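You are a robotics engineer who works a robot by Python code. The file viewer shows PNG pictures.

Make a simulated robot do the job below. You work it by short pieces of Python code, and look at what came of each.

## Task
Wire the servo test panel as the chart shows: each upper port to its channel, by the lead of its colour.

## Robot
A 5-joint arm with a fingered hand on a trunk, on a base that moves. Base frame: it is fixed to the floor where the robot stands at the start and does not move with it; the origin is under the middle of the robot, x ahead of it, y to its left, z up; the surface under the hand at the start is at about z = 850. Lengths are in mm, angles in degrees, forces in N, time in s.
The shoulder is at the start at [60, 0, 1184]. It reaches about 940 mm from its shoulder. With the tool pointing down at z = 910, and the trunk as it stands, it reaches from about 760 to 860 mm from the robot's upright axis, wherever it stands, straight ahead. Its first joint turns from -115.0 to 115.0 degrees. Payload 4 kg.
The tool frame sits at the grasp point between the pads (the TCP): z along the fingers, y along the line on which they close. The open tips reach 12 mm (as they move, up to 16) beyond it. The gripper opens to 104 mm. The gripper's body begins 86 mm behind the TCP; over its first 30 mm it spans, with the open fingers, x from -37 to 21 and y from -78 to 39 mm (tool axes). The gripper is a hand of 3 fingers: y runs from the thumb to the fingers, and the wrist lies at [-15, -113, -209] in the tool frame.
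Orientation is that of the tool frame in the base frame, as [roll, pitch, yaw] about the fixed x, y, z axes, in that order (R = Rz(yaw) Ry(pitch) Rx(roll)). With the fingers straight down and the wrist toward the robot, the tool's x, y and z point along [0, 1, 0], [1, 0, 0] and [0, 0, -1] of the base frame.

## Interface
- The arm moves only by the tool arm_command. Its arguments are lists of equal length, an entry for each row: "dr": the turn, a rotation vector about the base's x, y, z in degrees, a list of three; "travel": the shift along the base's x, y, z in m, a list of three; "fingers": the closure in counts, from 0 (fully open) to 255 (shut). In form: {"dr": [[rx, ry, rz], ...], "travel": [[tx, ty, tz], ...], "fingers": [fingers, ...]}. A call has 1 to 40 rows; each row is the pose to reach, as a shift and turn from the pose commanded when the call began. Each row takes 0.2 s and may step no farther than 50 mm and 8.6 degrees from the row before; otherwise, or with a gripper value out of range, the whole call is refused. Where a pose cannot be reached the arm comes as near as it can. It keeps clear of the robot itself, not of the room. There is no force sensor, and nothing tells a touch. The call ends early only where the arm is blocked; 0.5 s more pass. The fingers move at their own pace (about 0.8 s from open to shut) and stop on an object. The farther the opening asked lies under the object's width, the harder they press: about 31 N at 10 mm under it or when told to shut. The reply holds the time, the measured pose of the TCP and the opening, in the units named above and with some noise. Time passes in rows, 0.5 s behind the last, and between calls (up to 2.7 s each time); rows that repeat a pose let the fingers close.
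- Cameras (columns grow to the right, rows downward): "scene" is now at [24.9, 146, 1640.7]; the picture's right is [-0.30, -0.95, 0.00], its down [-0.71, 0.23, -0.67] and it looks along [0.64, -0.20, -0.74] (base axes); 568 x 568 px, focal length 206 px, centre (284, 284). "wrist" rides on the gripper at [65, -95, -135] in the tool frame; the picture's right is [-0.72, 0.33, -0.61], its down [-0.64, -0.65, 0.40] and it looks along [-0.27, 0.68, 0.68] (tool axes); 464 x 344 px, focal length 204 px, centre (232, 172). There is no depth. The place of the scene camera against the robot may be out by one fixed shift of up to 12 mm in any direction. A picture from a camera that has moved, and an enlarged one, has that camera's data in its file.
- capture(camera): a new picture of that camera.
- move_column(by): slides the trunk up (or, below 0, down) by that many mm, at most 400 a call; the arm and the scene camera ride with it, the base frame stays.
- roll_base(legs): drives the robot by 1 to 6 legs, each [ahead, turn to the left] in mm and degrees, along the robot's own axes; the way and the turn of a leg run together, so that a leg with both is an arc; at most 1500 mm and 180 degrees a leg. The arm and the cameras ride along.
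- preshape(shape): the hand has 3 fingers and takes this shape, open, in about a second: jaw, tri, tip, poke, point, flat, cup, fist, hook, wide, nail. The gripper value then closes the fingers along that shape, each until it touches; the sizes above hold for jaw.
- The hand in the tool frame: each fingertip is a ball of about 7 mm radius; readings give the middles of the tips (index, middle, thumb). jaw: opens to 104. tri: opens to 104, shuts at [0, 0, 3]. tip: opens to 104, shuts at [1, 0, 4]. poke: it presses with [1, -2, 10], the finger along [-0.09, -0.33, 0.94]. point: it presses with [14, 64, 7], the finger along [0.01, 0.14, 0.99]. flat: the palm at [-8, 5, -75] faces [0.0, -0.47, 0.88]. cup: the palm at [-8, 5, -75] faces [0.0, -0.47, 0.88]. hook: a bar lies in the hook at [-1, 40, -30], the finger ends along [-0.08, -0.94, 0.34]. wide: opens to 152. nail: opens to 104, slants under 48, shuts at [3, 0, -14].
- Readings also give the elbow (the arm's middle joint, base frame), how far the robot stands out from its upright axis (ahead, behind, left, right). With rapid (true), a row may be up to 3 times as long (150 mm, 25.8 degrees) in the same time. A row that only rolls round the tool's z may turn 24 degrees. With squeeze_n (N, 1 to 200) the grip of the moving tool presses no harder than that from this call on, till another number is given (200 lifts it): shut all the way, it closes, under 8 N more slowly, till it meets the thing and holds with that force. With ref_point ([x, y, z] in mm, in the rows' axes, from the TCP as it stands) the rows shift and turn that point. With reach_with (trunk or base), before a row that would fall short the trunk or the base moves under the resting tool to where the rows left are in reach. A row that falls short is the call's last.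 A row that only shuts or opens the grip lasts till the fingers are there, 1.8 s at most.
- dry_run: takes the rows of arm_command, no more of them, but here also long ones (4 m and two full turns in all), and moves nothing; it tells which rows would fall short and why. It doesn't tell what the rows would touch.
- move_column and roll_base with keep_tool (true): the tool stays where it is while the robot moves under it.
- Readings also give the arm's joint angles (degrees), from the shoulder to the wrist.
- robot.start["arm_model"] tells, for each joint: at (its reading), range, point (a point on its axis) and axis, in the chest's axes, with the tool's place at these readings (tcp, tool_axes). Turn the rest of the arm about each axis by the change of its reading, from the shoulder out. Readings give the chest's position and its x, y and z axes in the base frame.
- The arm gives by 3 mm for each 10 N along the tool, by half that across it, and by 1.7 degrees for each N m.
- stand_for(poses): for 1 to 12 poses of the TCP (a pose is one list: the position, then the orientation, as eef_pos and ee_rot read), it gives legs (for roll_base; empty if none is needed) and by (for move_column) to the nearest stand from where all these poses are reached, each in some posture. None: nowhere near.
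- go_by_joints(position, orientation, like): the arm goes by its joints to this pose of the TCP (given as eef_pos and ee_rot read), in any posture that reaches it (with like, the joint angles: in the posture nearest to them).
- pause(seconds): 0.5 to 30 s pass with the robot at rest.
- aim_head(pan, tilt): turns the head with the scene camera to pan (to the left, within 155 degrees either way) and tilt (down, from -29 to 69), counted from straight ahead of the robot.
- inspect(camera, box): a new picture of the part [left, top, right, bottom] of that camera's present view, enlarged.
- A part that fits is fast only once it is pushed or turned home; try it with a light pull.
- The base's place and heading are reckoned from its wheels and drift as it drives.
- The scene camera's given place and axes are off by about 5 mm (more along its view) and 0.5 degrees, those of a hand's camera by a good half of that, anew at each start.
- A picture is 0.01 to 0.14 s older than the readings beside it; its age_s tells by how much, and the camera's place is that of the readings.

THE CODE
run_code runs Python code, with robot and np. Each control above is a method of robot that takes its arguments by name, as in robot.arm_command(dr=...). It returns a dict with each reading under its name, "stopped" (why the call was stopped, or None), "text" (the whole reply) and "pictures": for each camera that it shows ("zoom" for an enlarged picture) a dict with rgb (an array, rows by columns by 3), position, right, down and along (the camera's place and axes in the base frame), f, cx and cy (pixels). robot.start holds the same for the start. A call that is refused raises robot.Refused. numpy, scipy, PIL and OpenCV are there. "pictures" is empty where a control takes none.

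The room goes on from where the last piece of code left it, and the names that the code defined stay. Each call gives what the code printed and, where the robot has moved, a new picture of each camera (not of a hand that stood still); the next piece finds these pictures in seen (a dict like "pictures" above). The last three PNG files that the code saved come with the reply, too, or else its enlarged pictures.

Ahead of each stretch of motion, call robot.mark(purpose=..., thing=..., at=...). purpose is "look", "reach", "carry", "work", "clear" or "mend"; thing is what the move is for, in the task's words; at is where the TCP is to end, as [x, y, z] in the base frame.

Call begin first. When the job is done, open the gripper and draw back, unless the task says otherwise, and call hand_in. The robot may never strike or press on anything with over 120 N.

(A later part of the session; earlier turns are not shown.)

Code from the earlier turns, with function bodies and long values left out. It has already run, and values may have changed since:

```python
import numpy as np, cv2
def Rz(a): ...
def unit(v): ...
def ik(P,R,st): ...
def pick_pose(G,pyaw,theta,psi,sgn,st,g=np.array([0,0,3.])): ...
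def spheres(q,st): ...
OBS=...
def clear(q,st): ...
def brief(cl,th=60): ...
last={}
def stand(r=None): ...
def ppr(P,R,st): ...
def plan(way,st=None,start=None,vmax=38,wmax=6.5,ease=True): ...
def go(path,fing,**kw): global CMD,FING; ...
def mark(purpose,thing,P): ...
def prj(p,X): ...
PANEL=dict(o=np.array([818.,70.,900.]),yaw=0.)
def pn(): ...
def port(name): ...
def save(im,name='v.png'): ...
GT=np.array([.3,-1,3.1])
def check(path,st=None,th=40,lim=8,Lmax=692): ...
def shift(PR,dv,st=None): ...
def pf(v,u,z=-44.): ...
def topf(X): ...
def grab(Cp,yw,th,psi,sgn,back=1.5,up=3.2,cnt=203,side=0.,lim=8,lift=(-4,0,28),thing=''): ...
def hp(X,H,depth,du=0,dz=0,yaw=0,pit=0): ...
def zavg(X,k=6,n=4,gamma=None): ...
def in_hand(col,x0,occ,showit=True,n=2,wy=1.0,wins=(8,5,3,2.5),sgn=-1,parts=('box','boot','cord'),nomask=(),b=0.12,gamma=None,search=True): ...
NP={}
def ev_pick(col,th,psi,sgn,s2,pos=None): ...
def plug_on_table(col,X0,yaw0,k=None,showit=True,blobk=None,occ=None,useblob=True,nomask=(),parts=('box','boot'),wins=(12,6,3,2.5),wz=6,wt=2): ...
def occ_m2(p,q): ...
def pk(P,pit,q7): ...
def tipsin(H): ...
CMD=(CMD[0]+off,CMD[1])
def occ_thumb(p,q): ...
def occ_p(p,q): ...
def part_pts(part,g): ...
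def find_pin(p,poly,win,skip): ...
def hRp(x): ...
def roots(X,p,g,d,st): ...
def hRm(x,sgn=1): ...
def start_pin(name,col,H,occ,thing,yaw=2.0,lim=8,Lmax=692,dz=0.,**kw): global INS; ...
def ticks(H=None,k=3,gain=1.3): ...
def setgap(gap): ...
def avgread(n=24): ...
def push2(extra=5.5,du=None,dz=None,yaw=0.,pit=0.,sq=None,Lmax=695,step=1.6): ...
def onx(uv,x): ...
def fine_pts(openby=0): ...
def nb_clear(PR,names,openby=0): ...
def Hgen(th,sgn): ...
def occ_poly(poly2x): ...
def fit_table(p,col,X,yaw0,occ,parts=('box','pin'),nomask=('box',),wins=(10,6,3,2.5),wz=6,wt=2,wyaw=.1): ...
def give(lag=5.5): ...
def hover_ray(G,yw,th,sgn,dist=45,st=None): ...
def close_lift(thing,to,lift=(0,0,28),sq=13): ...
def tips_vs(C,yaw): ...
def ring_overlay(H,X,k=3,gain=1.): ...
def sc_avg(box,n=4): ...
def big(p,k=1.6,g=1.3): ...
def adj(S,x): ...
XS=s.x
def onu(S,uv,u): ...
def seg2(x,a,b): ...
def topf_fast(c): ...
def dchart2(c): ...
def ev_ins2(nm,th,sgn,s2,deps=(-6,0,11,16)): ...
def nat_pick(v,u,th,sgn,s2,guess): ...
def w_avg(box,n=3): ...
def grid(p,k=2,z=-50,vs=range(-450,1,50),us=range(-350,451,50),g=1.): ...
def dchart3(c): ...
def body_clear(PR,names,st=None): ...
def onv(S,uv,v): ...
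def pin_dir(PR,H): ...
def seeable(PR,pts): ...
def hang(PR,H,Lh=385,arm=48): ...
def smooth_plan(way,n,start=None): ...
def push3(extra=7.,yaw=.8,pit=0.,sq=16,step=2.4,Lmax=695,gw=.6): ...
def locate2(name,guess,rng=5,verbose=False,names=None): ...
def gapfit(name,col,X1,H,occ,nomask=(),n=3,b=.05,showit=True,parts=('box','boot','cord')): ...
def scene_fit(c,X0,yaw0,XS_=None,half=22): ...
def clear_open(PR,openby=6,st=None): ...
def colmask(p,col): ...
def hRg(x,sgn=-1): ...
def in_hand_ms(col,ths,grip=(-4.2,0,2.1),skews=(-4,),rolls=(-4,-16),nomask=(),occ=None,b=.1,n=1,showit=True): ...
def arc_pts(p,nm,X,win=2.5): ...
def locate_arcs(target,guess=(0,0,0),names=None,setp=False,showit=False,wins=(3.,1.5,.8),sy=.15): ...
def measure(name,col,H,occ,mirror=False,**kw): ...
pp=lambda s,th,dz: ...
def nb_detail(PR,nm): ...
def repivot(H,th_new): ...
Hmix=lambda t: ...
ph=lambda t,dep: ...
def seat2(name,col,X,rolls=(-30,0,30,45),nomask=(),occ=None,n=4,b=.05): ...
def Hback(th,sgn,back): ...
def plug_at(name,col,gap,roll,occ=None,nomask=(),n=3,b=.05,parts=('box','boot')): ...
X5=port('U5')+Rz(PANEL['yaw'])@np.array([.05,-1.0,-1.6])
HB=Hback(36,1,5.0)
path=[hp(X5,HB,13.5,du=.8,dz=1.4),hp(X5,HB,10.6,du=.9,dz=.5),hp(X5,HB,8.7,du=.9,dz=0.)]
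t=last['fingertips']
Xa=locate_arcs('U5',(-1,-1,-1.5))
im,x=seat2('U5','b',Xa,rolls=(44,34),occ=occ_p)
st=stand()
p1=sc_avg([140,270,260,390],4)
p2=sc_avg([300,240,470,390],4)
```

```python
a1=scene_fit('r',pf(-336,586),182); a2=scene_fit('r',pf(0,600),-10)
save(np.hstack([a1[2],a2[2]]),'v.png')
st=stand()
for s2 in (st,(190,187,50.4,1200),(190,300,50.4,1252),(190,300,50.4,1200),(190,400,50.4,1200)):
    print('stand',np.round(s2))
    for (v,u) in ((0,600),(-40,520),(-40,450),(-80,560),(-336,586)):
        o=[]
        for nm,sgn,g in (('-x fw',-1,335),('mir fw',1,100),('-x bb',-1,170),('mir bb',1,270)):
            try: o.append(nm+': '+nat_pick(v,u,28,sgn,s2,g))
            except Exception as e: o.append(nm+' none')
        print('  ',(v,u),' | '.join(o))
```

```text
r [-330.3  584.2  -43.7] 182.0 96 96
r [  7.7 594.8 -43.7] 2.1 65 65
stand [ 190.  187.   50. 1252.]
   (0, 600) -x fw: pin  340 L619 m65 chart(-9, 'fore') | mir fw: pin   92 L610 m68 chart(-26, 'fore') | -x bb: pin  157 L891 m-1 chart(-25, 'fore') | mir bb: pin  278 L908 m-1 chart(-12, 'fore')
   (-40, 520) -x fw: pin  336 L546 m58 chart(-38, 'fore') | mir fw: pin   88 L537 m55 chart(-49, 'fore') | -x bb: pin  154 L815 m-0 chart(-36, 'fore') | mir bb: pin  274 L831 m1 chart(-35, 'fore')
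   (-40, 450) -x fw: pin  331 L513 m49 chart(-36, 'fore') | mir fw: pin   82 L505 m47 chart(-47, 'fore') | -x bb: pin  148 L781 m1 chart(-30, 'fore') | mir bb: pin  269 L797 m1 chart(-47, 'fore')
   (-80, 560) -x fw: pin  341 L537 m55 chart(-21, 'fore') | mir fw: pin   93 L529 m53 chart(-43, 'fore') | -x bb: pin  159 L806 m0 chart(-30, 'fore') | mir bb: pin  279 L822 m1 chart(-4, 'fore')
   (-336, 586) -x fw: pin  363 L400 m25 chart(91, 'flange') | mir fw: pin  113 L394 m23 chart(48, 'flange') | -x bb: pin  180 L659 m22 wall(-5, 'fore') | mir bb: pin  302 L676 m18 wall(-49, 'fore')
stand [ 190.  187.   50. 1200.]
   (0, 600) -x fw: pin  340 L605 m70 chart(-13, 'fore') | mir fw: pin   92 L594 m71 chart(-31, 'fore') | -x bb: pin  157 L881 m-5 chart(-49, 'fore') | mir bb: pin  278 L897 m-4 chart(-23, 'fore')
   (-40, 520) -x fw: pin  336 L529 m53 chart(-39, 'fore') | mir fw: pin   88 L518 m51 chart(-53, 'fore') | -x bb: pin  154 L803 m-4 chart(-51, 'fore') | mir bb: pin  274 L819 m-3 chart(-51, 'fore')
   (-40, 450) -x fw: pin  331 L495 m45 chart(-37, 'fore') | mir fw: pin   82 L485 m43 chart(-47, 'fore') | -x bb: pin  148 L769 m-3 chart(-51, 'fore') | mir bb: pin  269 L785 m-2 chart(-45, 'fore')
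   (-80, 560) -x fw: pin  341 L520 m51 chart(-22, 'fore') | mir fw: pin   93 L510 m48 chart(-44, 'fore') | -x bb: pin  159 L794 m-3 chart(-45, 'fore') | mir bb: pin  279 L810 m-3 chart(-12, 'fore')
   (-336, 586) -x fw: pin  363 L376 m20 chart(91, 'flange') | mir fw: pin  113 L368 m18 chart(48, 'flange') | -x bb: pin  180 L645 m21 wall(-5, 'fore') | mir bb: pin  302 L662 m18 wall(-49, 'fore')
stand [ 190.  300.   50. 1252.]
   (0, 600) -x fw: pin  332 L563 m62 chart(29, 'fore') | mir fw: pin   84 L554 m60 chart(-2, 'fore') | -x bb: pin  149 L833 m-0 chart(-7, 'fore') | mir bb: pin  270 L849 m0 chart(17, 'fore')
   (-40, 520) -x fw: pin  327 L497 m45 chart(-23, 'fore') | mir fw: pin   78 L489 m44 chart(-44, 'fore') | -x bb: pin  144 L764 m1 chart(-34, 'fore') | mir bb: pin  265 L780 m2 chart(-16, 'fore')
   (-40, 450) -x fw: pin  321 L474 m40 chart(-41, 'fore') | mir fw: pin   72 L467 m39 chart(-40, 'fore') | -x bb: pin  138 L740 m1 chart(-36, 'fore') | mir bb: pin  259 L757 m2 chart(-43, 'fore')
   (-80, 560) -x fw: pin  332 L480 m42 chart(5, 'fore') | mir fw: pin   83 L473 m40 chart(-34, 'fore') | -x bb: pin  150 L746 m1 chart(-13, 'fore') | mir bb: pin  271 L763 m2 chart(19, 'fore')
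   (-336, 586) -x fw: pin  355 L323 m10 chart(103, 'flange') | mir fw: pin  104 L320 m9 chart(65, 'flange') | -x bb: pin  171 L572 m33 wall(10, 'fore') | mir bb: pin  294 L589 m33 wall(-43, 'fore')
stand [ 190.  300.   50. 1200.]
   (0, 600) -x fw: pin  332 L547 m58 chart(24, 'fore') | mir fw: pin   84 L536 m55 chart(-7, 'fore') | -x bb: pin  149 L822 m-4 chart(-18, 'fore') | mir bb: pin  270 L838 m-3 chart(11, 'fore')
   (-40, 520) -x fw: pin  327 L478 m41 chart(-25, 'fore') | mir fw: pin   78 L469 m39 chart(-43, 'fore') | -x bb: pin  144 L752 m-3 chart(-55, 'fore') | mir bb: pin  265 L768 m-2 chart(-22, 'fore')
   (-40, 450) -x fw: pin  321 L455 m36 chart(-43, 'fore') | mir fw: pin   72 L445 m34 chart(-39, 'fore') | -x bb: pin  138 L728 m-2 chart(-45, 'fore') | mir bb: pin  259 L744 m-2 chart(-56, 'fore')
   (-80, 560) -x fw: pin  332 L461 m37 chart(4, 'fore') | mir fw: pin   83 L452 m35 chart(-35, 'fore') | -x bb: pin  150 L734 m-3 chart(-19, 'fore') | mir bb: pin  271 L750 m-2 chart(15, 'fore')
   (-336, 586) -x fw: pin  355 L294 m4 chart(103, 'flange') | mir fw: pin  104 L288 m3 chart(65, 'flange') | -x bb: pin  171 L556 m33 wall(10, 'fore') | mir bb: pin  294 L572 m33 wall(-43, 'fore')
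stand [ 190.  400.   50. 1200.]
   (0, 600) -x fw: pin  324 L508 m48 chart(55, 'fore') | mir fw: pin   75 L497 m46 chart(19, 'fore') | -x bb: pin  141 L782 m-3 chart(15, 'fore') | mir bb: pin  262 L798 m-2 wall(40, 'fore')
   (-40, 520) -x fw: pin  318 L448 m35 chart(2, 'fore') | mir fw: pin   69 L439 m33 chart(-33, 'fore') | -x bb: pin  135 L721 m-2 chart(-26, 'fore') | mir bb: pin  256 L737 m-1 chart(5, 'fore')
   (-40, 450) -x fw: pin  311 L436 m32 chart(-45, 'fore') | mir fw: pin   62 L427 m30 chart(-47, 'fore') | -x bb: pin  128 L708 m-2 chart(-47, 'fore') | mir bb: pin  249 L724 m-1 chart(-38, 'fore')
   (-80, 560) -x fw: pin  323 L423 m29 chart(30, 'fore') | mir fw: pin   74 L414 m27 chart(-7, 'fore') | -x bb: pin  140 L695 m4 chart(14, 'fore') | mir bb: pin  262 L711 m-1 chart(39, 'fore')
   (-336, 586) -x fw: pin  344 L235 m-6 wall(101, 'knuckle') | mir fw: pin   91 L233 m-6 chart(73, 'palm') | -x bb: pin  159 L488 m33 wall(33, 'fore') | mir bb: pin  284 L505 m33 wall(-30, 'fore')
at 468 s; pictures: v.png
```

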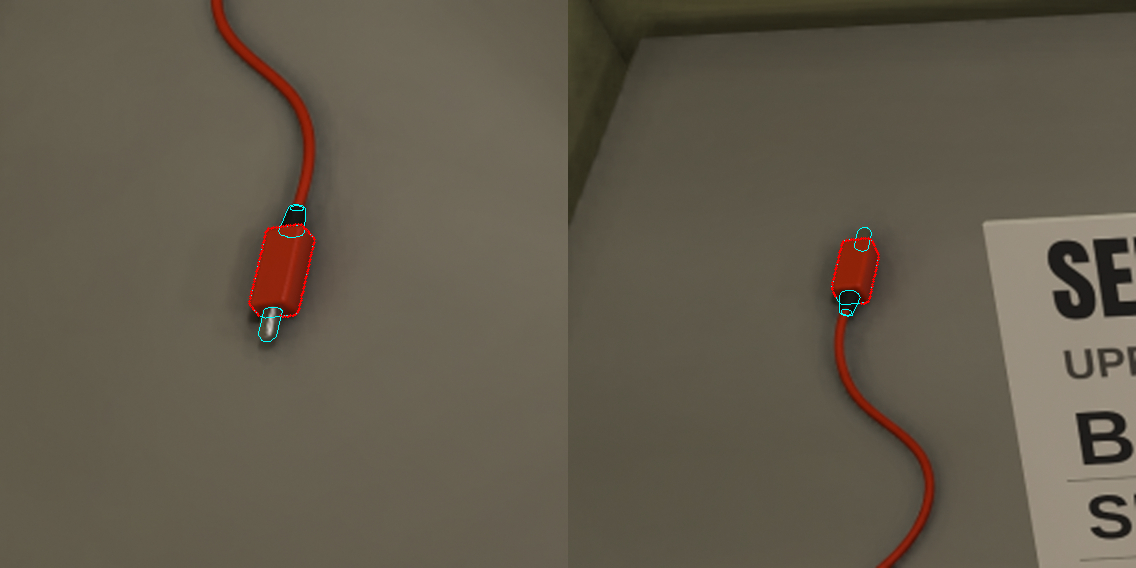

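```python
st=stand()
for th in (18,22,26,30,34):
    H_=Hgen(th,-1); PR=hp(port('L3'),H_,10); y=Rz(-PANEL['yaw'])@PR[1][:,1]
    print(th,ev_ins2('L3',th,-1,st),'roll %.0f'%np.degrees(np.arctan2(y[2],y[1])),nb_clear(PR,['L2','L4','U4'],0),body_clear(PR,['L2','U4']))
for nm in ('L1','U2','U1'):
    for th in (22,26,30,34): print(th,ev_ins2(nm,th,-1,st))
for th in (28,32,36):
    H_=Hgen(th,1); PR=hp(port('U3'),H_,10); print(th,ev_ins2('U3',th,1,st),nb_clear(PR,['U2','U4'],0),body_clear(PR,['U2','U4']))
NP['r']=(a1[0],a1[1])
for th in (20,23,26,29,32): print(th,ev_pick('r',th,0,-1,st))
```

```text
18 L3 L533 m50 ch(52, 'fore') pa(5, 'mid') roll -39 {'L2': (5, 10), 'L4': (35, 47), 'U4': (55, 62)} {'L2': ((5, 'finger'), (12, 'finger')), 'U4': ((51, 'thumb'), (55, 'thumb'))}
22 L3 L520 m47 ch(40, 'fore') pa(8, 'mid') roll -40 {'L2': (5, 8), 'L4': (35, 47), 'U4': (56, 62)} {'L2': ((4, 'mid'), (10, 'finger')), 'U4': ((52, 'thumb'), (55, 'thumb'))}
26 L3 L507 m44 ch(28, 'fore') pa(12, 'mid') roll -40 {'L2': (4, 6), 'L4': (36, 47), 'U4': (57, 62)} {'L2': ((3, 'mid'), (8, 'finger')), 'U4': ((54, 'thumb'), (55, 'thumb'))}
30 L3 L495 m41 ch(16, 'fore') pa(15, 'finger') roll -42 {'L2': (4, 5), 'L4': (36, 47), 'U4': (59, 62)} {'L2': ((2, 'mid'), (6, 'finger')), 'U4': ((56, 'thumb'), (55, 'thumb'))}
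34 L3 L484 m39 ch(4, 'fore') pa(16, 'finger') roll -43 {'L2': (4, 3), 'L4': (36, 47), 'U4': (60, 62)} {'L2': ((2, 'mid'), (4, 'finger')), 'U4': ((58, 'thumb'), (54, 'thumb'))}
22 L1 L526 m48 ch(40, 'fore') pa(8, 'mid')
26 L1 L513 m45 ch(29, 'fore') pa(12, 'mid')
30 L1 L501 m43 ch(17, 'fore') pa(15, 'finger')
34 L1 L490 m40 ch(5, 'fore') pa(16, 'finger')
22 U2 L507 m44 ch(37, 'cam') pa(8, 'mid')
26 U2 L493 m41 ch(27, 'cam') pa(12, 'mid')
30 U2 L480 m38 ch(18, 'cam') pa(15, 'finger')
34 U2 L467 m35 ch(9, 'cam') pa(16, 'finger')
22 U1 L512 m45 ch(37, 'cam') pa(8, 'mid')
26 U1 L498 m42 ch(27, 'cam') pa(12, 'mid')
30 U1 L485 m39 ch(17, 'cam') pa(15, 'finger')
34 U1 L472 m36 ch(8, 'cam') pa(16, 'finger')
28 U3 L465 m35 ch(40, 'flange') pa(11, 'finger') {'U2': (35, 46), 'U4': (7, 12)} {'U2': ((42, 'thumb'), (49, 'thumb')), 'U4': ((7, 'finger'), (7, 'mid'))}
32 U3 L453 m32 ch(30, 'flange') pa(12, 'finger') {'U2': (35, 46), 'U4': (7, 10)} {'U2': ((41, 'thumb'), (49, 'thumb')), 'U4': ((7, 'finger'), (5, 'mid'))}
36 U3 L442 m30 ch(20, 'flange') pa(13, 'finger') {'U2': (35, 46), 'U4': (6, 8)} {'U2': ((41, 'thumb'), (48, 'thumb')), 'U4': ((8, 'finger'), (4, 'mid'))}
20 r mis  -9.6 L 644 mar  23 wall (5, 'fore')
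23 r mis  -6.9 L 650 mar  26 wall (3, 'fore')
26 r mis  -4.5 L 656 mar  24 wall (0, 'fore')
29 r mis  -2.2 L 663 mar  21 wall (-3, 'fore')
32 r mis  -0.1 L 670 mar  17 wall (-7, 'fore')
at 468 s; pictures: none, as the robot has not moved
```

```python
for psi in (-8,-4,0,4,8):
    for th in (24,28): 
        P,R,m=pick_pose(pf(*NP['r'][0],-41),NP['r'][1]+PANEL['yaw'],th,psi,-1,st,GT); q,o,L=ik(P,R,st)
        sp=[(c.round(0).tolist(),r,n) for c,r,n in spheres(q,st)]; top=max(sp,key=lambda s:s[0][1]+s[1])
        print(psi,th,ev_pick('r',th,psi,-1,st),q.round(0),top)
print(OBS['wall'](np.array([500,700,1000.])))
P,R,m=pick_pose(pf(*NP['r'][0],-41),NP['r'][1]+PANEL['yaw'],26,0,-1,st,GT); q,o,L=ik(P,R,st)
for c,r,n in spheres(q,st): print(n,r,c.round(0))
S=adj(sc_avg([100,230,260,480],3),XS); im=np.ascontiguousarray(big(S,1.2,1.3).astype(np.uint8))
for z in (0,):
  for v in range(200,1000,50):
    for uu,cc in ((796,(0,255,0)),(806,(255,0,0)),(816,(0,0,255))):
        c=prj(S,np.array([v,uu,z]))*1.2; cv2.circle(im,tuple(int(a) for a in c),2,cc,-1)
for z in range(850,1700,50):
    for vv in (950,):
        c=prj(S,np.array([vv,806,z]))*1.2; cv2.circle(im,tuple(int(a) for a in c),2,(255,255,0),-1)
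save(im,'v.png')
```

```text
-8 24 r mis  -9.1 L 680 mar  12 wall (-20, 'fore') [ -7.  88.  39. 103. 148.] ([578.0, 776.0, 1041.0], np.float64(50.0), 'fore')
-8 28 r mis  -6.0 L 687 mar   7 wall (-23, 'fore') [ -6.  92.  33. 108. 144.] ([584.0, 779.0, 1035.0], np.float64(50.0), 'fore')
-4 24 r mis  -7.7 L 666 mar  19 wall (-9, 'fore') [ -7.  83.  47.  96. 146.] ([573.0, 765.0, 1050.0], np.float64(50.0), 'fore')
-4 28 r mis  -4.6 L 674 mar  15 wall (-13, 'fore') [ -6.  86.  43. 100. 141.] ([580.0, 769.0, 1045.0], np.float64(50.0), 'fore')
0 24 r mis  -6.1 L 652 mar  26 wall (2, 'fore') [ -6.  80.  54.  89. 144.] ([569.0, 754.0, 1058.0], np.float64(50.0), 'fore')
0 28 r mis  -2.9 L 661 mar  22 wall (-2, 'fore') [ -6.  82.  50.  93. 139.] ([576.0, 758.0, 1053.0], np.float64(50.0), 'fore')
4 24 r mis  -4.1 L 638 mar  31 wall (13, 'fore') [ -6.  76.  60.  83. 141.] ([564.0, 743.0, 1066.0], np.float64(50.0), 'fore')
4 28 r mis  -0.9 L 648 mar  28 wall (9, 'fore') [ -6.  79.  56.  87. 135.] ([572.0, 747.0, 1060.0], np.float64(50.0), 'fore')
8 24 r mis  -1.7 L 625 mar  35 wall (25, 'fore') [ -6.  73.  65.  78. 137.] ([560.0, 731.0, 1072.0], np.float64(50.0), 'fore')
8 28 r mis   1.6 L 636 mar  33 wall (19, 'fore') [ -5.  76.  61.  82. 132.] ([569.0, 737.0, 1067.0], np.float64(50.0), 'fore')
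106.0
cam 22 [617. 742. 959.]
cam 14 [593. 746. 974.]
cam 16 [572. 748. 988.]
flange 45 [ 546.  715. 1005.]
palm 32 [532. 690. 969.]
palm 29 [526. 665. 955.]
palm 27 [521. 635. 947.]
knuckle 13 [522. 614. 922.]
knuckle 13 [505. 616. 930.]
mid 11 [496. 619. 907.]
mid 11 [495. 639. 904.]
thumb 20 [521. 680. 924.]
thumb 12 [506. 676. 895.]
thumb 9 [497. 670. 876.]
finger 9.5 [512. 617. 904.]
finger 8 [504. 623. 889.]
finger 7.5 [494. 629. 870.]
fore 50.0 [ 572.  756. 1056.]
fore 51.5 [ 553.  726. 1082.]
fore 53.0 [ 533.  696. 1109.]
fore 54.5 [ 514.  667. 1136.]
fore 56.0 [ 494.  637. 1163.]
fore 57.5 [ 474.  607. 1190.]
fore 59.0 [ 455.  577. 1216.]
fore 60.5 [ 435.  548. 1243.]
fore 62.0 [ 416.  518. 1270.]
upper 65 [ 369.  447. 1265.]
upper 65 [ 322.  375. 1261.]
upper 65 [ 275.  304. 1256.]
at 468 s; pictures: v.png
```

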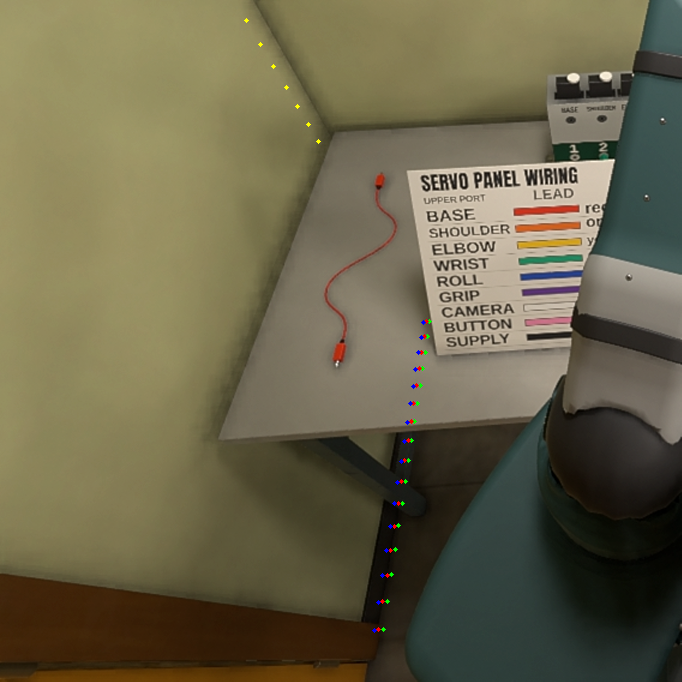

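```python
Cr=pf(*NP['r'][0],-43.7); yr=NP['r'][1]+PANEL['yaw']; TH,PSI=26,6
hov=pick_pose(Cr+Rz(yr)@np.array([-3.5,0,3+38]),yr,TH,PSI,-1,st,GT)[:2]; kh=ppr(*hov,st); print(topf(hov[0]),kh[3:])
a=hp(X5,HB,9.9,du=.9,dz=0); b=shift(a,-a[1][:,2]*20+pn()*1); kb=ppr(*b,st); print(topf(b[0]),kb[3:])
way=[b,pk(pf(-50,0,185),kb[3]+9,kb[4]+2),pk(pf(-95,140,290),176,102),pk(pf(-215,420,290),202,118),pk(pf(-305,555,130),kh[3]-5,kh[4]-3),hov]
path=plan(way,start=a,vmax=42,wmax=7); check(path,lim=8)
for PR in path[:6]: print(topf(PR[0]).round(0),nb_clear(PR,['U4','U5','U6'],6))
for PR in path[::2]: q=ik(*PR,st)[0]; print(topf(PR[0]).round(0),q.round(0),brief(clear(q,st),50))
```

```text
[-325.7  583.     0.1] [219.  136.2]
[-31.1 -10.9 115.9] [150.   90.8]
rows 25 joint margin 27.5 Lmax 628 end q [ -5.5  70.8  64.   84.2 136.2] {'chart': (32, 'flange'), 'panel': (29, 'finger'), 'servos': (37, 'finger'), 'wall': (17, 'fore')}
[-31. -11. 116.] {'U4': (41, 47), 'U5': (10, 17), 'U6': (12, 14)}
[-43.  -7. 155.] {'U4': (66, 70), 'U5': (37, 39), 'U6': (46, 48)}
[-53.   3. 193.] {'U4': (93, 95), 'U5': (73, 74), 'U6': (84, 86)}
[-62.  25. 226.] {'U4': (113, 114), 'U5': (107, 108), 'U6': (125, 126)}
[-71.  54. 253.] {'U4': (135, 136), 'U5': (141, 142), 'U6': (164, 165)}
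[-80.  88. 275.] {'U4': (159, 160), 'U5': (175, 176), 'U6': (201, 202)}
[-31. -11. 116.] [ 72.  38. 112.   1.  91.] {'chart': (32, 'flange'), 'panel': (29, 'finger'), 'servos': (37, 'finger')}
[-53.   3. 193.] [ 72.  27. 109.  24.  93.] {}
[-71.  54. 253.] [ 67.  20. 107.  41.  97.] {}
[-90. 124. 288.] [ 60.  16. 105.  54. 101.] {}
[-118.  201.  290.] [ 51.  15. 105.  62. 105.] {}
[-148.  276.  290.] [ 41.  17. 102.  70. 109.] {}
[-180.  351.  290.] [ 30.  20.  98.  78. 113.] {}
[-217.  423.  290.] [ 19.  25.  92.  86. 118.] {}
[-254.  484.  253.] [ 10.  32.  88.  87. 124.] {}
[-285.  527.  191.] [  3.  41.  85.  86. 130.] {}
[-308.  559.  120.] [ -2.  52.  79.  84. 134.] {}
[-322.  578.   42.] [ -5.  64.  70.  84. 136.] {'wall': (27, 'fore')}
[-326.  583.    0.] [ -6.  71.  64.  84. 136.] {'table': (49, 'finger'), 'wall': (17, 'fore')}
at 468 s; pictures: none, as the robot has not moved
```

```python
mark("clear","blue plug in ROLL",b[0]); go([a],205); print(last['fingertips'])
path=[shift(a,-a[1][:,2]*8+pn()*.4)]+path
mark("reach","red lead's plug",hov[0]); go(path,[205]*4+[198]*(len(path)-4)); print(last['fingertips'])
Cr,yr=plug_on_table('r',Cr,yr,occ=occ_thumb)
```

```text
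t 468.3 stopped None stand [ 189.9  186.6   50.4 1252. ] tcp [ 788.3   56.2 1002.1] q [ 71.3  40.  110.2  -0.2  90.7] open 10.5
  off cmd [-1.6 -1.6  0.7] [-0.   0.1  0. ]
[[-0.4, 13.2, 3.9], [-8.8, -2.0, -57.5], [0.1, -14.4, 2.8]]
t 474.1 stopped None stand [ 189.7  186.8   50.4 1252. ] tcp [491.6 645.1 901.9] q [ -5.4  70.3  64.7  84.  136.3] open 24.4
  off cmd [-0.1 -1.7  2.5] [ 0.  -0.1 -0.2]
[[0.8, 19.1, 3.4], [-9.1, -3.2, -48.4], [-0.4, -20.2, 3.2]]
plug r [485.55, 652.49, 181.63, 0.24, 0.48, -0.04] 146 145 0.14 panel frame [-331.9  588.6  -43.8]
at 474 s; pictures: scene, wrist, plug.png
```

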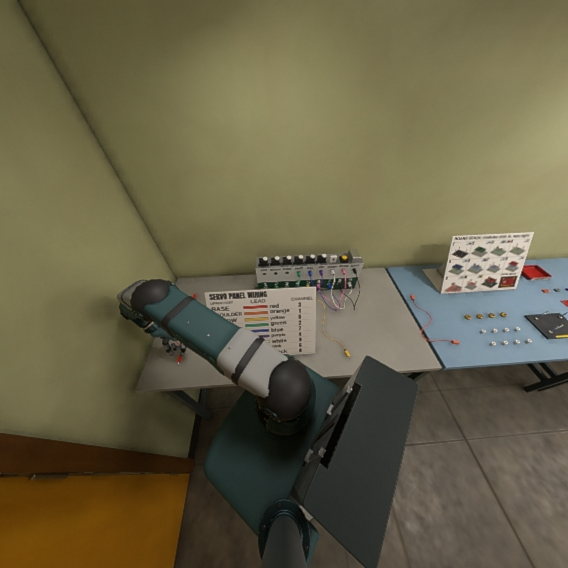

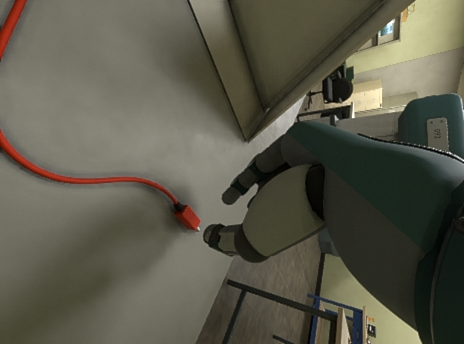

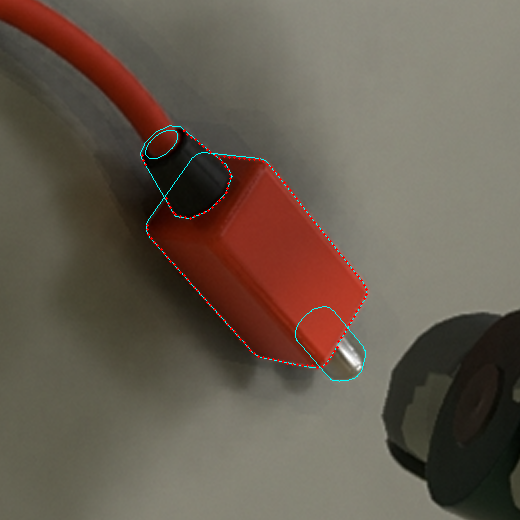

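```python
C2,y2=plug_on_table('r',Cr,yr,occ=occ_thumb,wz=.3,useblob=False,showit=False); print(C2-Cr)
Cuse=(Cr+C2)/2
grab(Cuse,yr,26,6,-1,back=4.2,up=3.2,cnt=198,lim=8,thing="red lead's plug")
C3,y3=fit_table(zavg(Cuse,6,3),'r',Cuse,yr,occ_m2,parts=('box','boot'),nomask=(),wz=.5)
tips_vs(C3,y3)
```

```text
plug r [484.98, 652.16, 181.49, -0.42, 0.24, -0.23] 151 151 0.16 panel frame [-332.5  588.3  -44.4]
[-0.6 -0.3 -0.7]
mis -1.6
rows 6 joint margin 30.7 Lmax 641 end q [ -5.9  76.7  58.8  83.5 136.2] {'table': (11, 'finger'), 'wall': (12, 'fore')}
t 475.5 stopped None stand [ 189.7  186.7   50.4 1252. ] tcp [489.5 650.1 864.4] q [ -5.9  76.   59.7  83.2 136.3] open 24.8
  off cmd [-1.  -1.1  3.2] [ 0.1 -0.   0.1]
[[-0.3, 18.4, 3.6], [-9.1, -3.2, -48.4], [-0.4, -20.2, 3.2]]
plug r [486.44, 652.54, 181.28, -0.96, 0.14, -0.22] [{'box': 69, 'boot': 49}] 116 0.19 panel frame [-331.   588.7  -45. ]
tips vs plug [array([-1.9, 19.4,  1.9]), array([ -2.7, -18.9,   6.3])]
at 476 s; pictures: scene, wrist, tips.png, plug.png
```

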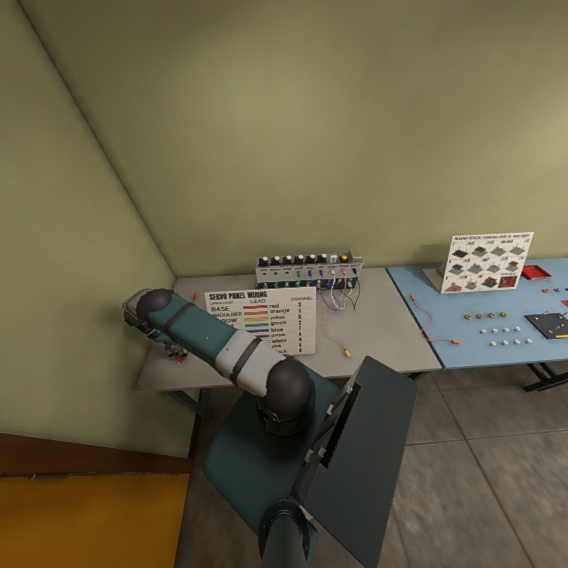

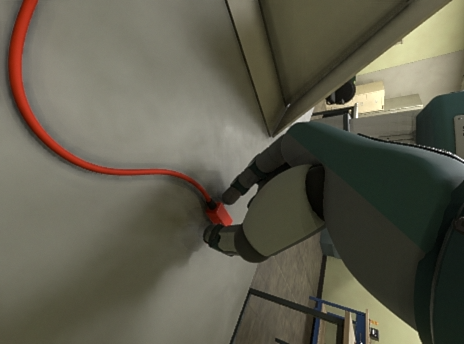

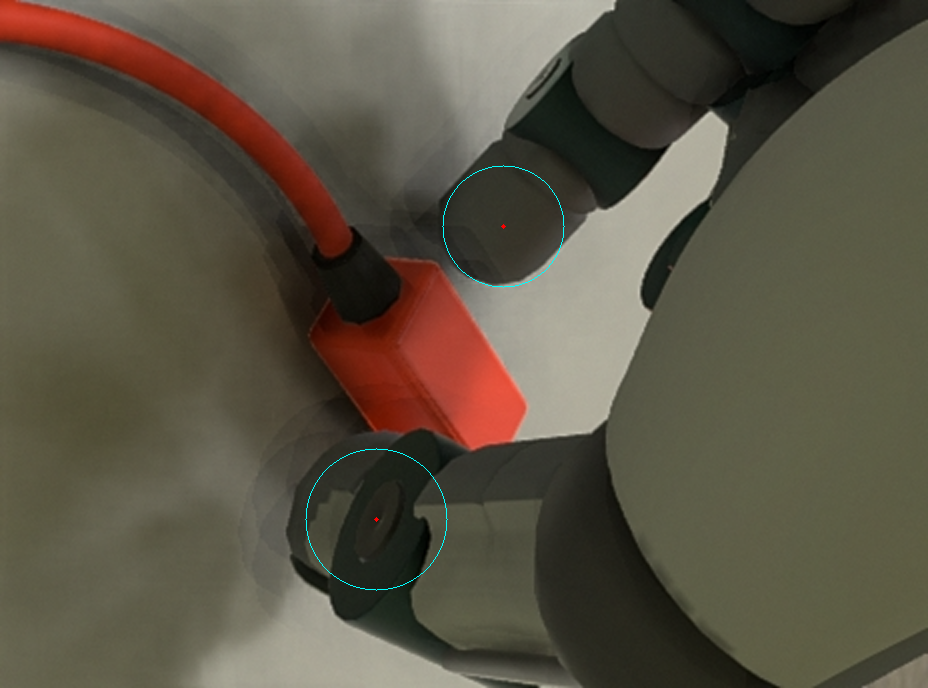

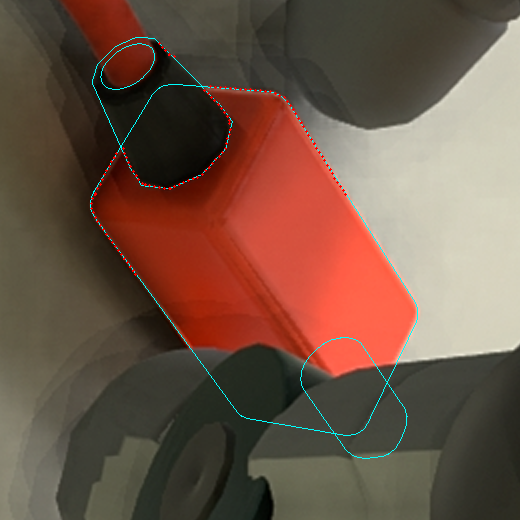

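```python
S=adj(sc_avg([100,260,220,380],3),XS); im=np.ascontiguousarray(big(S,1.2,1.3).astype(np.uint8))
q=ik(*CMD,st)[0]
for c,r,n in spheres(q,st):
    if n in ('fore','flange','cam'):
        d=c-S['position']; e1=unit(np.cross(d,[0,0,1])); e2=unit(np.cross(d,e1))
        pts=np.array([prj(S,c+r*(np.cos(t)*e1+np.sin(t)*e2))*1.2 for t in np.linspace(0,6.28,40)]).astype(np.int32)
        cv2.polylines(im,[pts],True,(0,255,255),1)
save(im,'v.png')
```

```text
at 476 s; pictures: v.png
```

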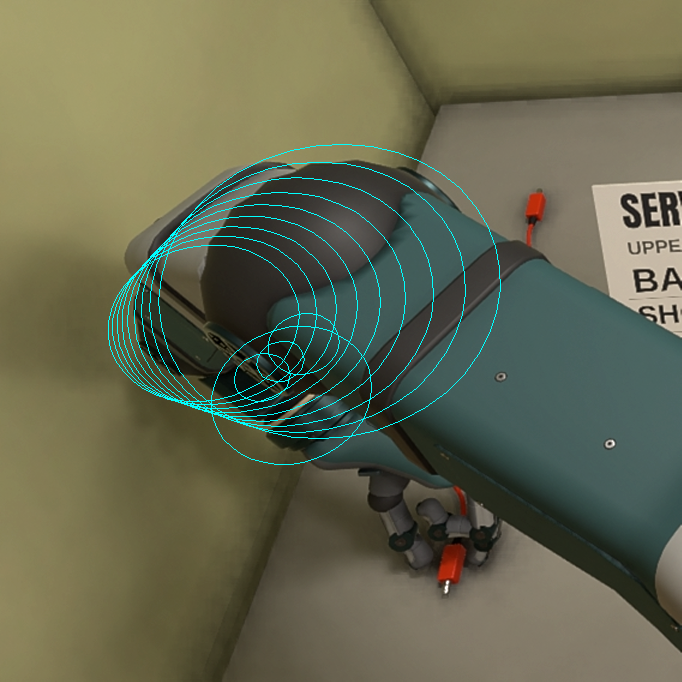

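```python
G=C3+Rz(y3)@np.array([-4.6,0,2.6])
Pg,Rg,m=pick_pose(G,y3,26,3.8,-1,st,GT); print(m,Pg-CMD[0]); check([(Pg,Rg)],lim=3)
print([(Rz(y3).T@(Pg+Rg@np.array(t)-C3)).round(1) for t in (last['fingertips'][0],last['fingertips'][2])])
go([(Pg,Rg)],198)
go([CMD],255,squeeze_n=13); t=last['fingertips']; print(t[0],t[2])
assert 17<t[0][1]-t[2][1]<27.5 and abs(t[0][0]-t[2][0])<5
mark("carry","red plug to channel 3",port('L3')); go(plan([shift(CMD,(-4,-8,28))],vmax=14),255); t=last['fingertips']; print(t[0],t[2])
H=in_hand_ms('r',(22,28)); tipsin(H)
```

```text
-2.598244098027494 [ 1.5  0.3 -1.4]
rows 1 joint margin 28.1 Lmax 650 end q [ -5.9  78.9  55.1  86.9 138. ] {'table': (10, 'finger'), 'wall': (6, 'fore')}
[array([-3. , 19.3,  1.1]), array([ -4.8, -19.2,   4.1])]
t 476.3 stopped None stand [ 190.3  185.7   50.4 1252.5] tcp [489.9 651.2 864.3] q [ -6.   78.2  56.   86.7 138.2] open 25.1
  off cmd [-2.2 -0.2  4.5] [ 0.1 -0.1  0. ]
t 478.0 stopped None stand [ 190.2  186.    50.4 1252.5] tcp [490.1 650.8 864.5] q [ -6.   78.   56.2  86.6 138.2] open 5.8
  off cmd [-2.  -0.6  4.7] [ 0.1 -0.1  0. ]
[0.2, 9.1, 3.8] [-0.7, -11.1, 3.4]
t 479.4 stopped None stand [ 190.5  186.2   50.4 1252.5] tcp [486.4 641.7 888.7] q [ -5.8  72.6  63.   85.2 138. ] open 5.3
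  off cmd [-1.7 -1.7  0.9] [ 0.3 -0.1 -0.1]
[1.2, 9.6, 4.9] [-0.1, -11.9, 2.9]
hand(ms) [-2.2, 0.0, 9.8, 25.2, 1.2, -1.6] 114 112 0.14
tips in plug frame [array([-5. ,  9.6,  3.3]), array([ -5.1, -12. ,   5. ])]
at 479 s; pictures: scene, wrist, hand.png
```

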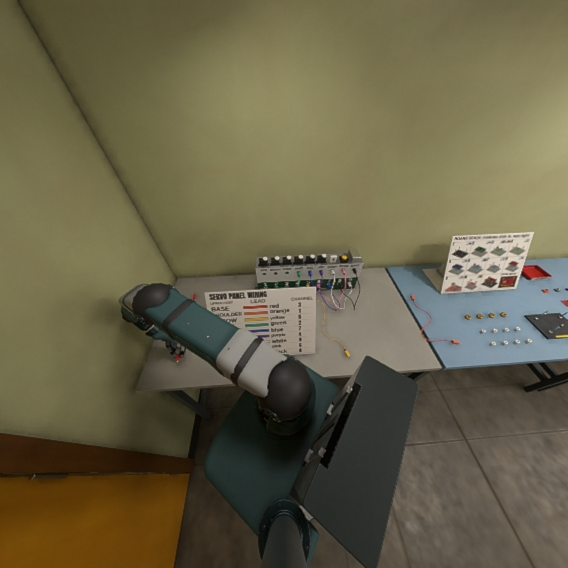

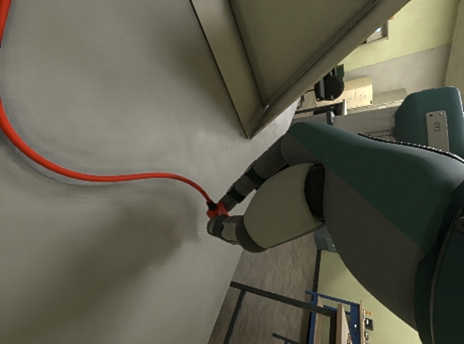

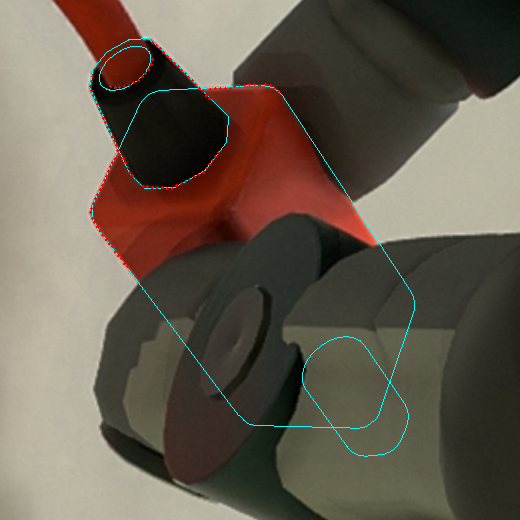

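```python
H=in_hand('r',H['x'],occ_m2,n=3,b=.1,showit=False); tipsin(H)
import linecache
ks=[k for k in linecache.cache if not k.endswith('.py')]
print(len(ks),ks[-5:])
hits=[k for k in ks if 'smooth_plan(' in ''.join(linecache.cache[k][2])]
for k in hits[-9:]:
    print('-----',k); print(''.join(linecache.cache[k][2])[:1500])
```

```text
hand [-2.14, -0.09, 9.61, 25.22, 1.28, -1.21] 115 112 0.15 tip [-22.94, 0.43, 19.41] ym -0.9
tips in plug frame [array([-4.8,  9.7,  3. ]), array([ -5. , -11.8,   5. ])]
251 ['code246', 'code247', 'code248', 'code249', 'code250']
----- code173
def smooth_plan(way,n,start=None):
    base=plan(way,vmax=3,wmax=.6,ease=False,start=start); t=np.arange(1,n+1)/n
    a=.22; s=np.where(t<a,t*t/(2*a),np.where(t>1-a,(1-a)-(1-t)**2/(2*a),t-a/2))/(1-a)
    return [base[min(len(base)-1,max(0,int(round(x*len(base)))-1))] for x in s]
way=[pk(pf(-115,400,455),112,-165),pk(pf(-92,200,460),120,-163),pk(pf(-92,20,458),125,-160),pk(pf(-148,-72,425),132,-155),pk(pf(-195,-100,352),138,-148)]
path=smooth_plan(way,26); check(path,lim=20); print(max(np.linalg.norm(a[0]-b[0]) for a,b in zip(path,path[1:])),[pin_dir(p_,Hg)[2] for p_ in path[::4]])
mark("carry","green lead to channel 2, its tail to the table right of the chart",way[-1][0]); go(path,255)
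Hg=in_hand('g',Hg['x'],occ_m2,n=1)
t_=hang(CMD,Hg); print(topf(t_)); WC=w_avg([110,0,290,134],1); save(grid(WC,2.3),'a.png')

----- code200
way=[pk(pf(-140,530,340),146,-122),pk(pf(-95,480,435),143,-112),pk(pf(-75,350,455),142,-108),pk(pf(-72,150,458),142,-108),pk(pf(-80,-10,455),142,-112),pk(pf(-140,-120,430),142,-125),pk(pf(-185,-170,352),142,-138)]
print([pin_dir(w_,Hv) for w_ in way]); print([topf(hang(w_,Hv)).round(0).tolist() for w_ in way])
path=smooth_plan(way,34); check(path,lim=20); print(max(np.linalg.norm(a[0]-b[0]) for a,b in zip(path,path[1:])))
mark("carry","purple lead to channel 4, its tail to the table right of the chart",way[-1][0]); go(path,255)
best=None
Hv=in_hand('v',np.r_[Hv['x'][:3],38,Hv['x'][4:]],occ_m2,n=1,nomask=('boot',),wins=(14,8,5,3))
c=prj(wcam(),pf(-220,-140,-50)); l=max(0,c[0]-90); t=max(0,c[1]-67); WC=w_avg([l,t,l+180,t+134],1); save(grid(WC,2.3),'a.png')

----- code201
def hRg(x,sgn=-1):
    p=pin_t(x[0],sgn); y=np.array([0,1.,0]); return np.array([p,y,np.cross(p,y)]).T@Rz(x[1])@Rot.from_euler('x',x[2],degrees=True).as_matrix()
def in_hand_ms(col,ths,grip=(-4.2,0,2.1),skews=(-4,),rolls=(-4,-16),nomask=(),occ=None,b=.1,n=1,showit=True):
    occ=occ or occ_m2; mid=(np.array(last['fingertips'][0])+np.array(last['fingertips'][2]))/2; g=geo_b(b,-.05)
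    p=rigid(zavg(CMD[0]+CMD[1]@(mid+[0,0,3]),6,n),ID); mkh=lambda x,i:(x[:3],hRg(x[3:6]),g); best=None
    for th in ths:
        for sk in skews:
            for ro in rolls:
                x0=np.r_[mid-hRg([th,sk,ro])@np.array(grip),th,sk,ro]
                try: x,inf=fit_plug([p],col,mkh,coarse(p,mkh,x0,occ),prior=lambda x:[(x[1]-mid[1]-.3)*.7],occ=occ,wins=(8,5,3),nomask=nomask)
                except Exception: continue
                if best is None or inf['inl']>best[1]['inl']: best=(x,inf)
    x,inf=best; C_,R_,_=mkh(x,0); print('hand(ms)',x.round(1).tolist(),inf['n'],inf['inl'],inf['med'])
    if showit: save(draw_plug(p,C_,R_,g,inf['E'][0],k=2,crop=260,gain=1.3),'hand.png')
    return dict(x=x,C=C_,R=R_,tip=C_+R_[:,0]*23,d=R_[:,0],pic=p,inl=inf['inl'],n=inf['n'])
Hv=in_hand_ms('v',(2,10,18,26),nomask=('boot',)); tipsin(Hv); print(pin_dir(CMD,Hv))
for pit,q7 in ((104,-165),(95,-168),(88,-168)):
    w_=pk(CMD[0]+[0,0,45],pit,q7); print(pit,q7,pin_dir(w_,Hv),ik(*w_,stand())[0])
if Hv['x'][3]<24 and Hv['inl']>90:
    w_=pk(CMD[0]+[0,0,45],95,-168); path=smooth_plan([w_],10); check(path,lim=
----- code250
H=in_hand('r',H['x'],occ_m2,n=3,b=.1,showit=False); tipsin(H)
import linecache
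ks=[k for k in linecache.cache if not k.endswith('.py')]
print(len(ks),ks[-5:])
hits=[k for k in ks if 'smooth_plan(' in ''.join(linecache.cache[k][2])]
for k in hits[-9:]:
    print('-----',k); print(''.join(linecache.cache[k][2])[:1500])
at 479 s; pictures: 2558_zoom.png, 2559_zoom.png, 2560_zoom.png
```

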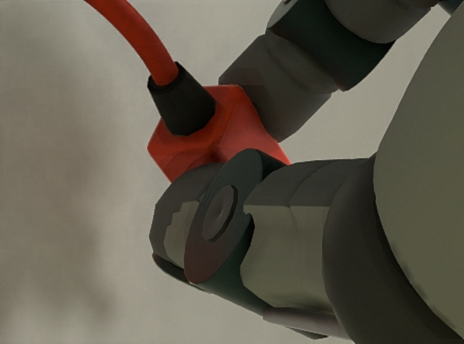

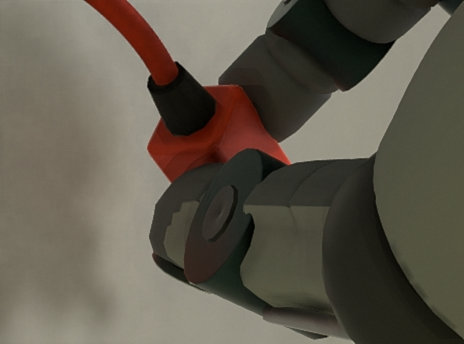

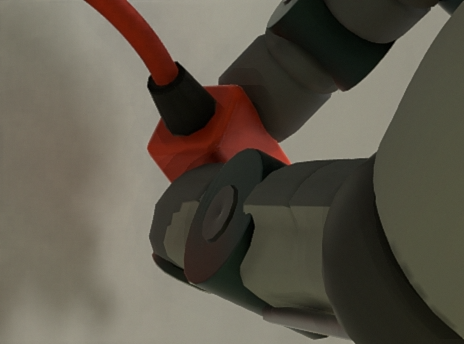

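```python
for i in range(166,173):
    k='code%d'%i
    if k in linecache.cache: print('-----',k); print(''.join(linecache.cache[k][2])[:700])
Hr=H
print(ppr(*CMD,st))
for P_,pit,q7 in (((-115,400,455),112,-165),((-92,200,460),120,-163),((-92,20,458),125,-160),((-148,-72,425),132,-155),((-195,-100,352),138,-148),((-195,-100,352),120,-163),((-195,-100,352),110,-166)):
    w_=pk(pf(*P_),pit,q7); print(P_,pit,q7,pin_dir(w_,Hr),topf(hang(w_,Hr)).round(0),ik(*w_,st)[0].round(0))
```

```text
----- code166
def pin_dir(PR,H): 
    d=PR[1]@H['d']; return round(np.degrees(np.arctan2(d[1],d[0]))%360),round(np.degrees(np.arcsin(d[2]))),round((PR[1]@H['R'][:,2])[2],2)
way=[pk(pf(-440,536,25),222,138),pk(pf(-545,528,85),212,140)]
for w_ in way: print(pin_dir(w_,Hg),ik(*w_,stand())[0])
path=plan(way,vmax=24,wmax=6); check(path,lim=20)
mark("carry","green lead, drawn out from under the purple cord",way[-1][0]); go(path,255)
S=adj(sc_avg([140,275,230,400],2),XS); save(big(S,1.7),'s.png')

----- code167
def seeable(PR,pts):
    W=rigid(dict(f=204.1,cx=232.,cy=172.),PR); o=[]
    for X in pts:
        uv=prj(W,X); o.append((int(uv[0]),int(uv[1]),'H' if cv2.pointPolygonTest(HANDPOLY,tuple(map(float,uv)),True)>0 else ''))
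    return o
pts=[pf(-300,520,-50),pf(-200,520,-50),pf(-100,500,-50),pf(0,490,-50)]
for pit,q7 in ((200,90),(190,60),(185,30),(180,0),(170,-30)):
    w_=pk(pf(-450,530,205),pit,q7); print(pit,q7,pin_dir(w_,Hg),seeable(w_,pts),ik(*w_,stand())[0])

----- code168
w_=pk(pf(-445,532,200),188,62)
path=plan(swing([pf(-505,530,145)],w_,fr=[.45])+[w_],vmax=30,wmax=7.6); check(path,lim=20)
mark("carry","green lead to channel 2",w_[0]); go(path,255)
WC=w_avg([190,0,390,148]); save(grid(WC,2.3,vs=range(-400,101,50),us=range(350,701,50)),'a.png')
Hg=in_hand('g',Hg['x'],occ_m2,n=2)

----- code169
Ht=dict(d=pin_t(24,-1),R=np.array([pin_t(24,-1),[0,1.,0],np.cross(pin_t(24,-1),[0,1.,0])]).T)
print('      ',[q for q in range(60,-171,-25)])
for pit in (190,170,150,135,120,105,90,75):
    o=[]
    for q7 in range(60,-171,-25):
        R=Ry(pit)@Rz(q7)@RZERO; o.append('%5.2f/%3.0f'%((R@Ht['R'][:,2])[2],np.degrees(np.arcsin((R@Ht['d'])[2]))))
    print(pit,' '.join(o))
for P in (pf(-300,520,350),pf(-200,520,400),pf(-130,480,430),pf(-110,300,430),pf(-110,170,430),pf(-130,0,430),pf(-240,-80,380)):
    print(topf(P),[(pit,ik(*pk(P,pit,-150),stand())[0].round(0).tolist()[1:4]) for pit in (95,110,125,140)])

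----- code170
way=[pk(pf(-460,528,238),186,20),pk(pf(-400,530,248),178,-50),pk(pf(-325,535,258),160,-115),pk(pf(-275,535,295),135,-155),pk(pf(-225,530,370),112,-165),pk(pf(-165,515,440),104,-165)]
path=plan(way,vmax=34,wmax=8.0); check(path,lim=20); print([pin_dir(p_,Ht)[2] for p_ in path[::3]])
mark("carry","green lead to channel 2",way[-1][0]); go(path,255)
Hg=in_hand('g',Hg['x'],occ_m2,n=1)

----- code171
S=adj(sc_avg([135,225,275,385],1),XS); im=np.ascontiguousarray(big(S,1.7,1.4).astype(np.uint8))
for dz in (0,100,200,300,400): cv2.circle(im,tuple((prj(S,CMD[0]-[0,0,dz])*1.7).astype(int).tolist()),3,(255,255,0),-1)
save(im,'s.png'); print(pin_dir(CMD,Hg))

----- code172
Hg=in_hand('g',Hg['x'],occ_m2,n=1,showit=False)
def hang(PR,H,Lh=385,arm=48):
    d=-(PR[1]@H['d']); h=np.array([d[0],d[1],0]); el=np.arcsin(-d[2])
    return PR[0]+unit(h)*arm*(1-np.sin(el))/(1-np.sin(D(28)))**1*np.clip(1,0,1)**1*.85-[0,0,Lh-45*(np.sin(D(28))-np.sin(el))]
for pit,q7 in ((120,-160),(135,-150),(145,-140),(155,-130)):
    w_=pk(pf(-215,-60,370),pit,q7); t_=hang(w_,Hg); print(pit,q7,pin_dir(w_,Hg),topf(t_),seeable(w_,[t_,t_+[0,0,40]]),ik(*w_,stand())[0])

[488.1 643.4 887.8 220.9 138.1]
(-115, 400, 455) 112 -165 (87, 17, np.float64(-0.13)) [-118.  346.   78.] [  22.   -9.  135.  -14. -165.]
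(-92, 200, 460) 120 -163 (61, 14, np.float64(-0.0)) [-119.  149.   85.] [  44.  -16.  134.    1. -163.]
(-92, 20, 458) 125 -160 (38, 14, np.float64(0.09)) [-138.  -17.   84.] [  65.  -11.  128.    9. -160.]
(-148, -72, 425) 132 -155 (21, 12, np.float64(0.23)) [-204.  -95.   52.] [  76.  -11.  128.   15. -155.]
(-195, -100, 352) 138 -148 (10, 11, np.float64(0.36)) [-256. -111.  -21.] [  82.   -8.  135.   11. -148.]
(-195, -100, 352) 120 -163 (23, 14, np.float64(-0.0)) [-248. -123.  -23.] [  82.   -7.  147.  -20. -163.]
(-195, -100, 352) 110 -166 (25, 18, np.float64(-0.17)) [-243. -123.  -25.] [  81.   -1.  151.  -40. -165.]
at 479 s; pictures: none, as the robot has not moved
```

```python
for v in (-225,-250,-275,-300):
    for u in (-70,-100,-130,-160):
        print(v,u,'dist L3 %.0f'%np.linalg.norm([v+13,u-110,44]),'|',ev_pick('r',27,0,-1,st,((v,u),252)),'|',ev_pick('r',27,0,-1,st,((v,u),268)))
S=adj(sc_avg([300,260,380,370],3),XS); save(grid(S,1.6,vs=range(-400,1,50),us=range(-300,51,50),g=1.2),'v.png')
```

```text
-225 -70 dist L3 282 | r mis  17.5 L 351 mar  15 chart (-3, 'flange') | r mis   1.5 L 351 mar  15 chart (-3, 'flange')
-225 -100 dist L3 302 | r mis  14.2 L 366 mar  18 chart (3, 'cam') | r mis  -1.8 L 366 mar  18 chart (3, 'cam')
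-225 -130 dist L3 323 | r mis  11.1 L 381 mar  21 chart (0, 'cam') | r mis  -4.9 L 381 mar  21 chart (0, 'cam')
-225 -160 dist L3 346 | r mis   8.3 L 398 mar  20 chart (17, 'cam') | r mis  -7.7 L 398 mar  20 chart (17, 'cam')
-250 -70 dist L3 301 | r mis  15.6 L 335 mar  12 chart (11, 'palm') | r mis  -0.4 L 335 mar  12 chart (11, 'palm')
-250 -100 dist L3 320 | r mis  12.3 L 349 mar  15 chart (21, 'cam') | r mis  -3.7 L 349 mar  15 chart (21, 'cam')
-250 -130 dist L3 340 | r mis   9.2 L 365 mar  18 chart (15, 'cam') | r mis  -6.8 L 365 mar  18 chart (15, 'cam')
-250 -160 dist L3 362 | r mis   6.3 L 383 mar  18 chart (24, 'cam') | r mis  -9.7 L 383 mar  18 chart (24, 'cam')
-275 -70 dist L3 321 | r mis  13.6 L 318 mar   9 chart (18, 'palm') | r mis  -2.4 L 318 mar   9 chart (18, 'palm')
-275 -100 dist L3 339 | r mis  10.2 L 334 mar  12 chart (38, 'cam') | r mis  -5.8 L 334 mar  12 chart (38, 'cam')
-275 -130 dist L3 358 | r mis   7.0 L 350 mar  15 chart (32, 'cam') | r mis  -9.0 L 350 mar  15 chart (32, 'cam')
-275 -160 dist L3 379 | r mis   4.2 L 368 mar  16 chart (35, 'cam') | r mis -11.8 L 368 mar  16 chart (35, 'cam')
-300 -70 dist L3 342 | r mis  11.3 L 303 mar   6 chart (23, 'palm') | r mis  -4.7 L 303 mar   6 chart (23, 'palm')
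-300 -100 dist L3 358 | r mis   7.8 L 319 mar   9 chart (50, 'palm') | r mis  -8.2 L 319 mar   9 chart (50, 'palm')
-300 -130 dist L3 377 | r mis   4.7 L 336 mar  12 chart (48, 'cam') | r mis -11.3 L 336 mar  12 chart (48, 'cam')
-300 -160 dist L3 396 | r mis   1.8 L 354 mar  14 chart (48, 'cam') | r mis -14.2 L 354 mar  14 chart (48, 'cam')
at 479 s; pictures: v.png
```

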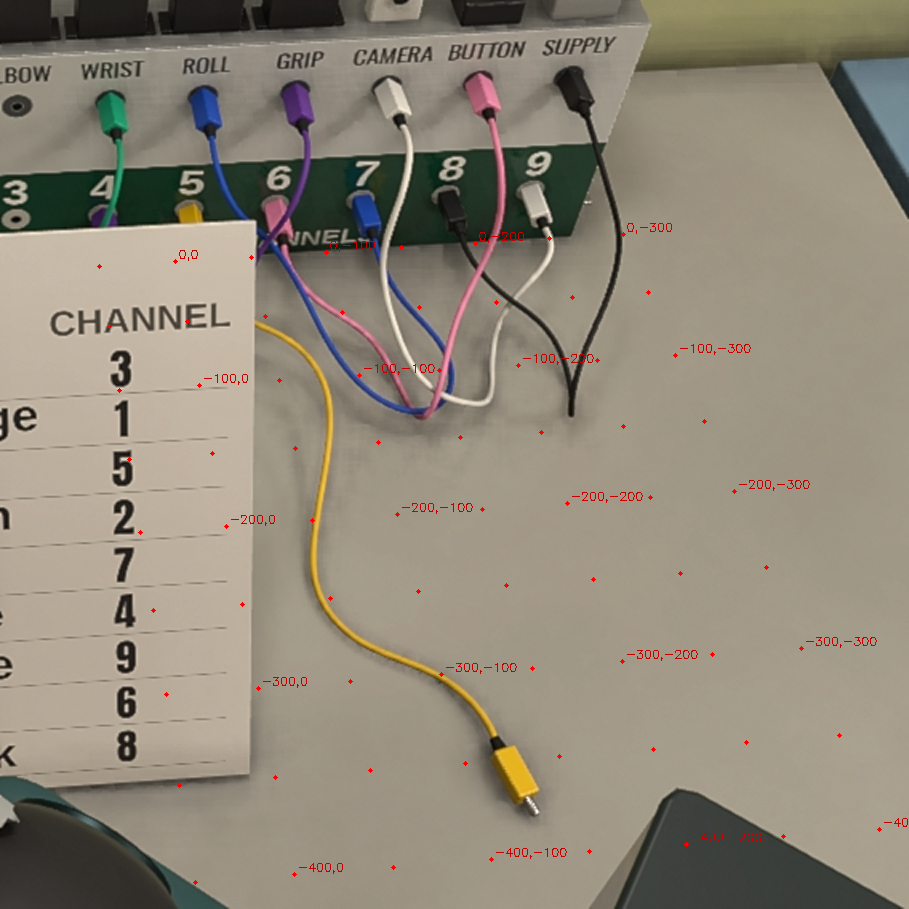

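```python
way=[pk(pf(-328,562,50),212,108),pk(pf(-290,560,140),195,32),pk(pf(-235,562,205),172,-52),pk(pf(-178,562,252),146,-126),pk(pf(-145,560,282),127,-158)]
path=plan(way,vmax=34,wmax=8.3); check(path,lim=5)
print([brief(clear(ik(*p_,st)[0],st),30) for p_ in path[::4]])
assert len(path)<=40
mark("carry","red lead to channel 3",way[-1][0]); go(path,255)
Hr=in_hand('r',Hr['x'],occ_m2,n=2,b=.1); tipsin(Hr); print(pin_dir(CMD,Hr))
```

```text
rows 39 joint margin 14.0 Lmax 624 end q [   6.5   18.4  124.7  -16.1 -158. ] {'wall': (23, 'fore')}
[{'wall': (23, 'fore')}, {}, {}, {}, {}, {}, {}, {}, {}, {}]
t 487.6 stopped None stand [ 190.5  186.2   50.4 1252.5] tcp [ 670.4  620.2 1184.4] q [   6.5   17.9  125.1  -16.1 -157.8] open 7.4
  off cmd [-1.7 -1.4  3.1] [ 0.2  0.  -0.1]
hand [-2.05, -0.11, 9.34, 25.0, -0.28, -0.69] 113 111 0.1 tip [-22.89, -0.22, 19.06] ym -0.7
tips in plug frame [array([-5.9,  9.8,  3.7]), array([ -4.4, -11.9,   4.9])]
(94, 15, np.float64(0.15))
at 488 s; pictures: scene, wrist, hand.png
```

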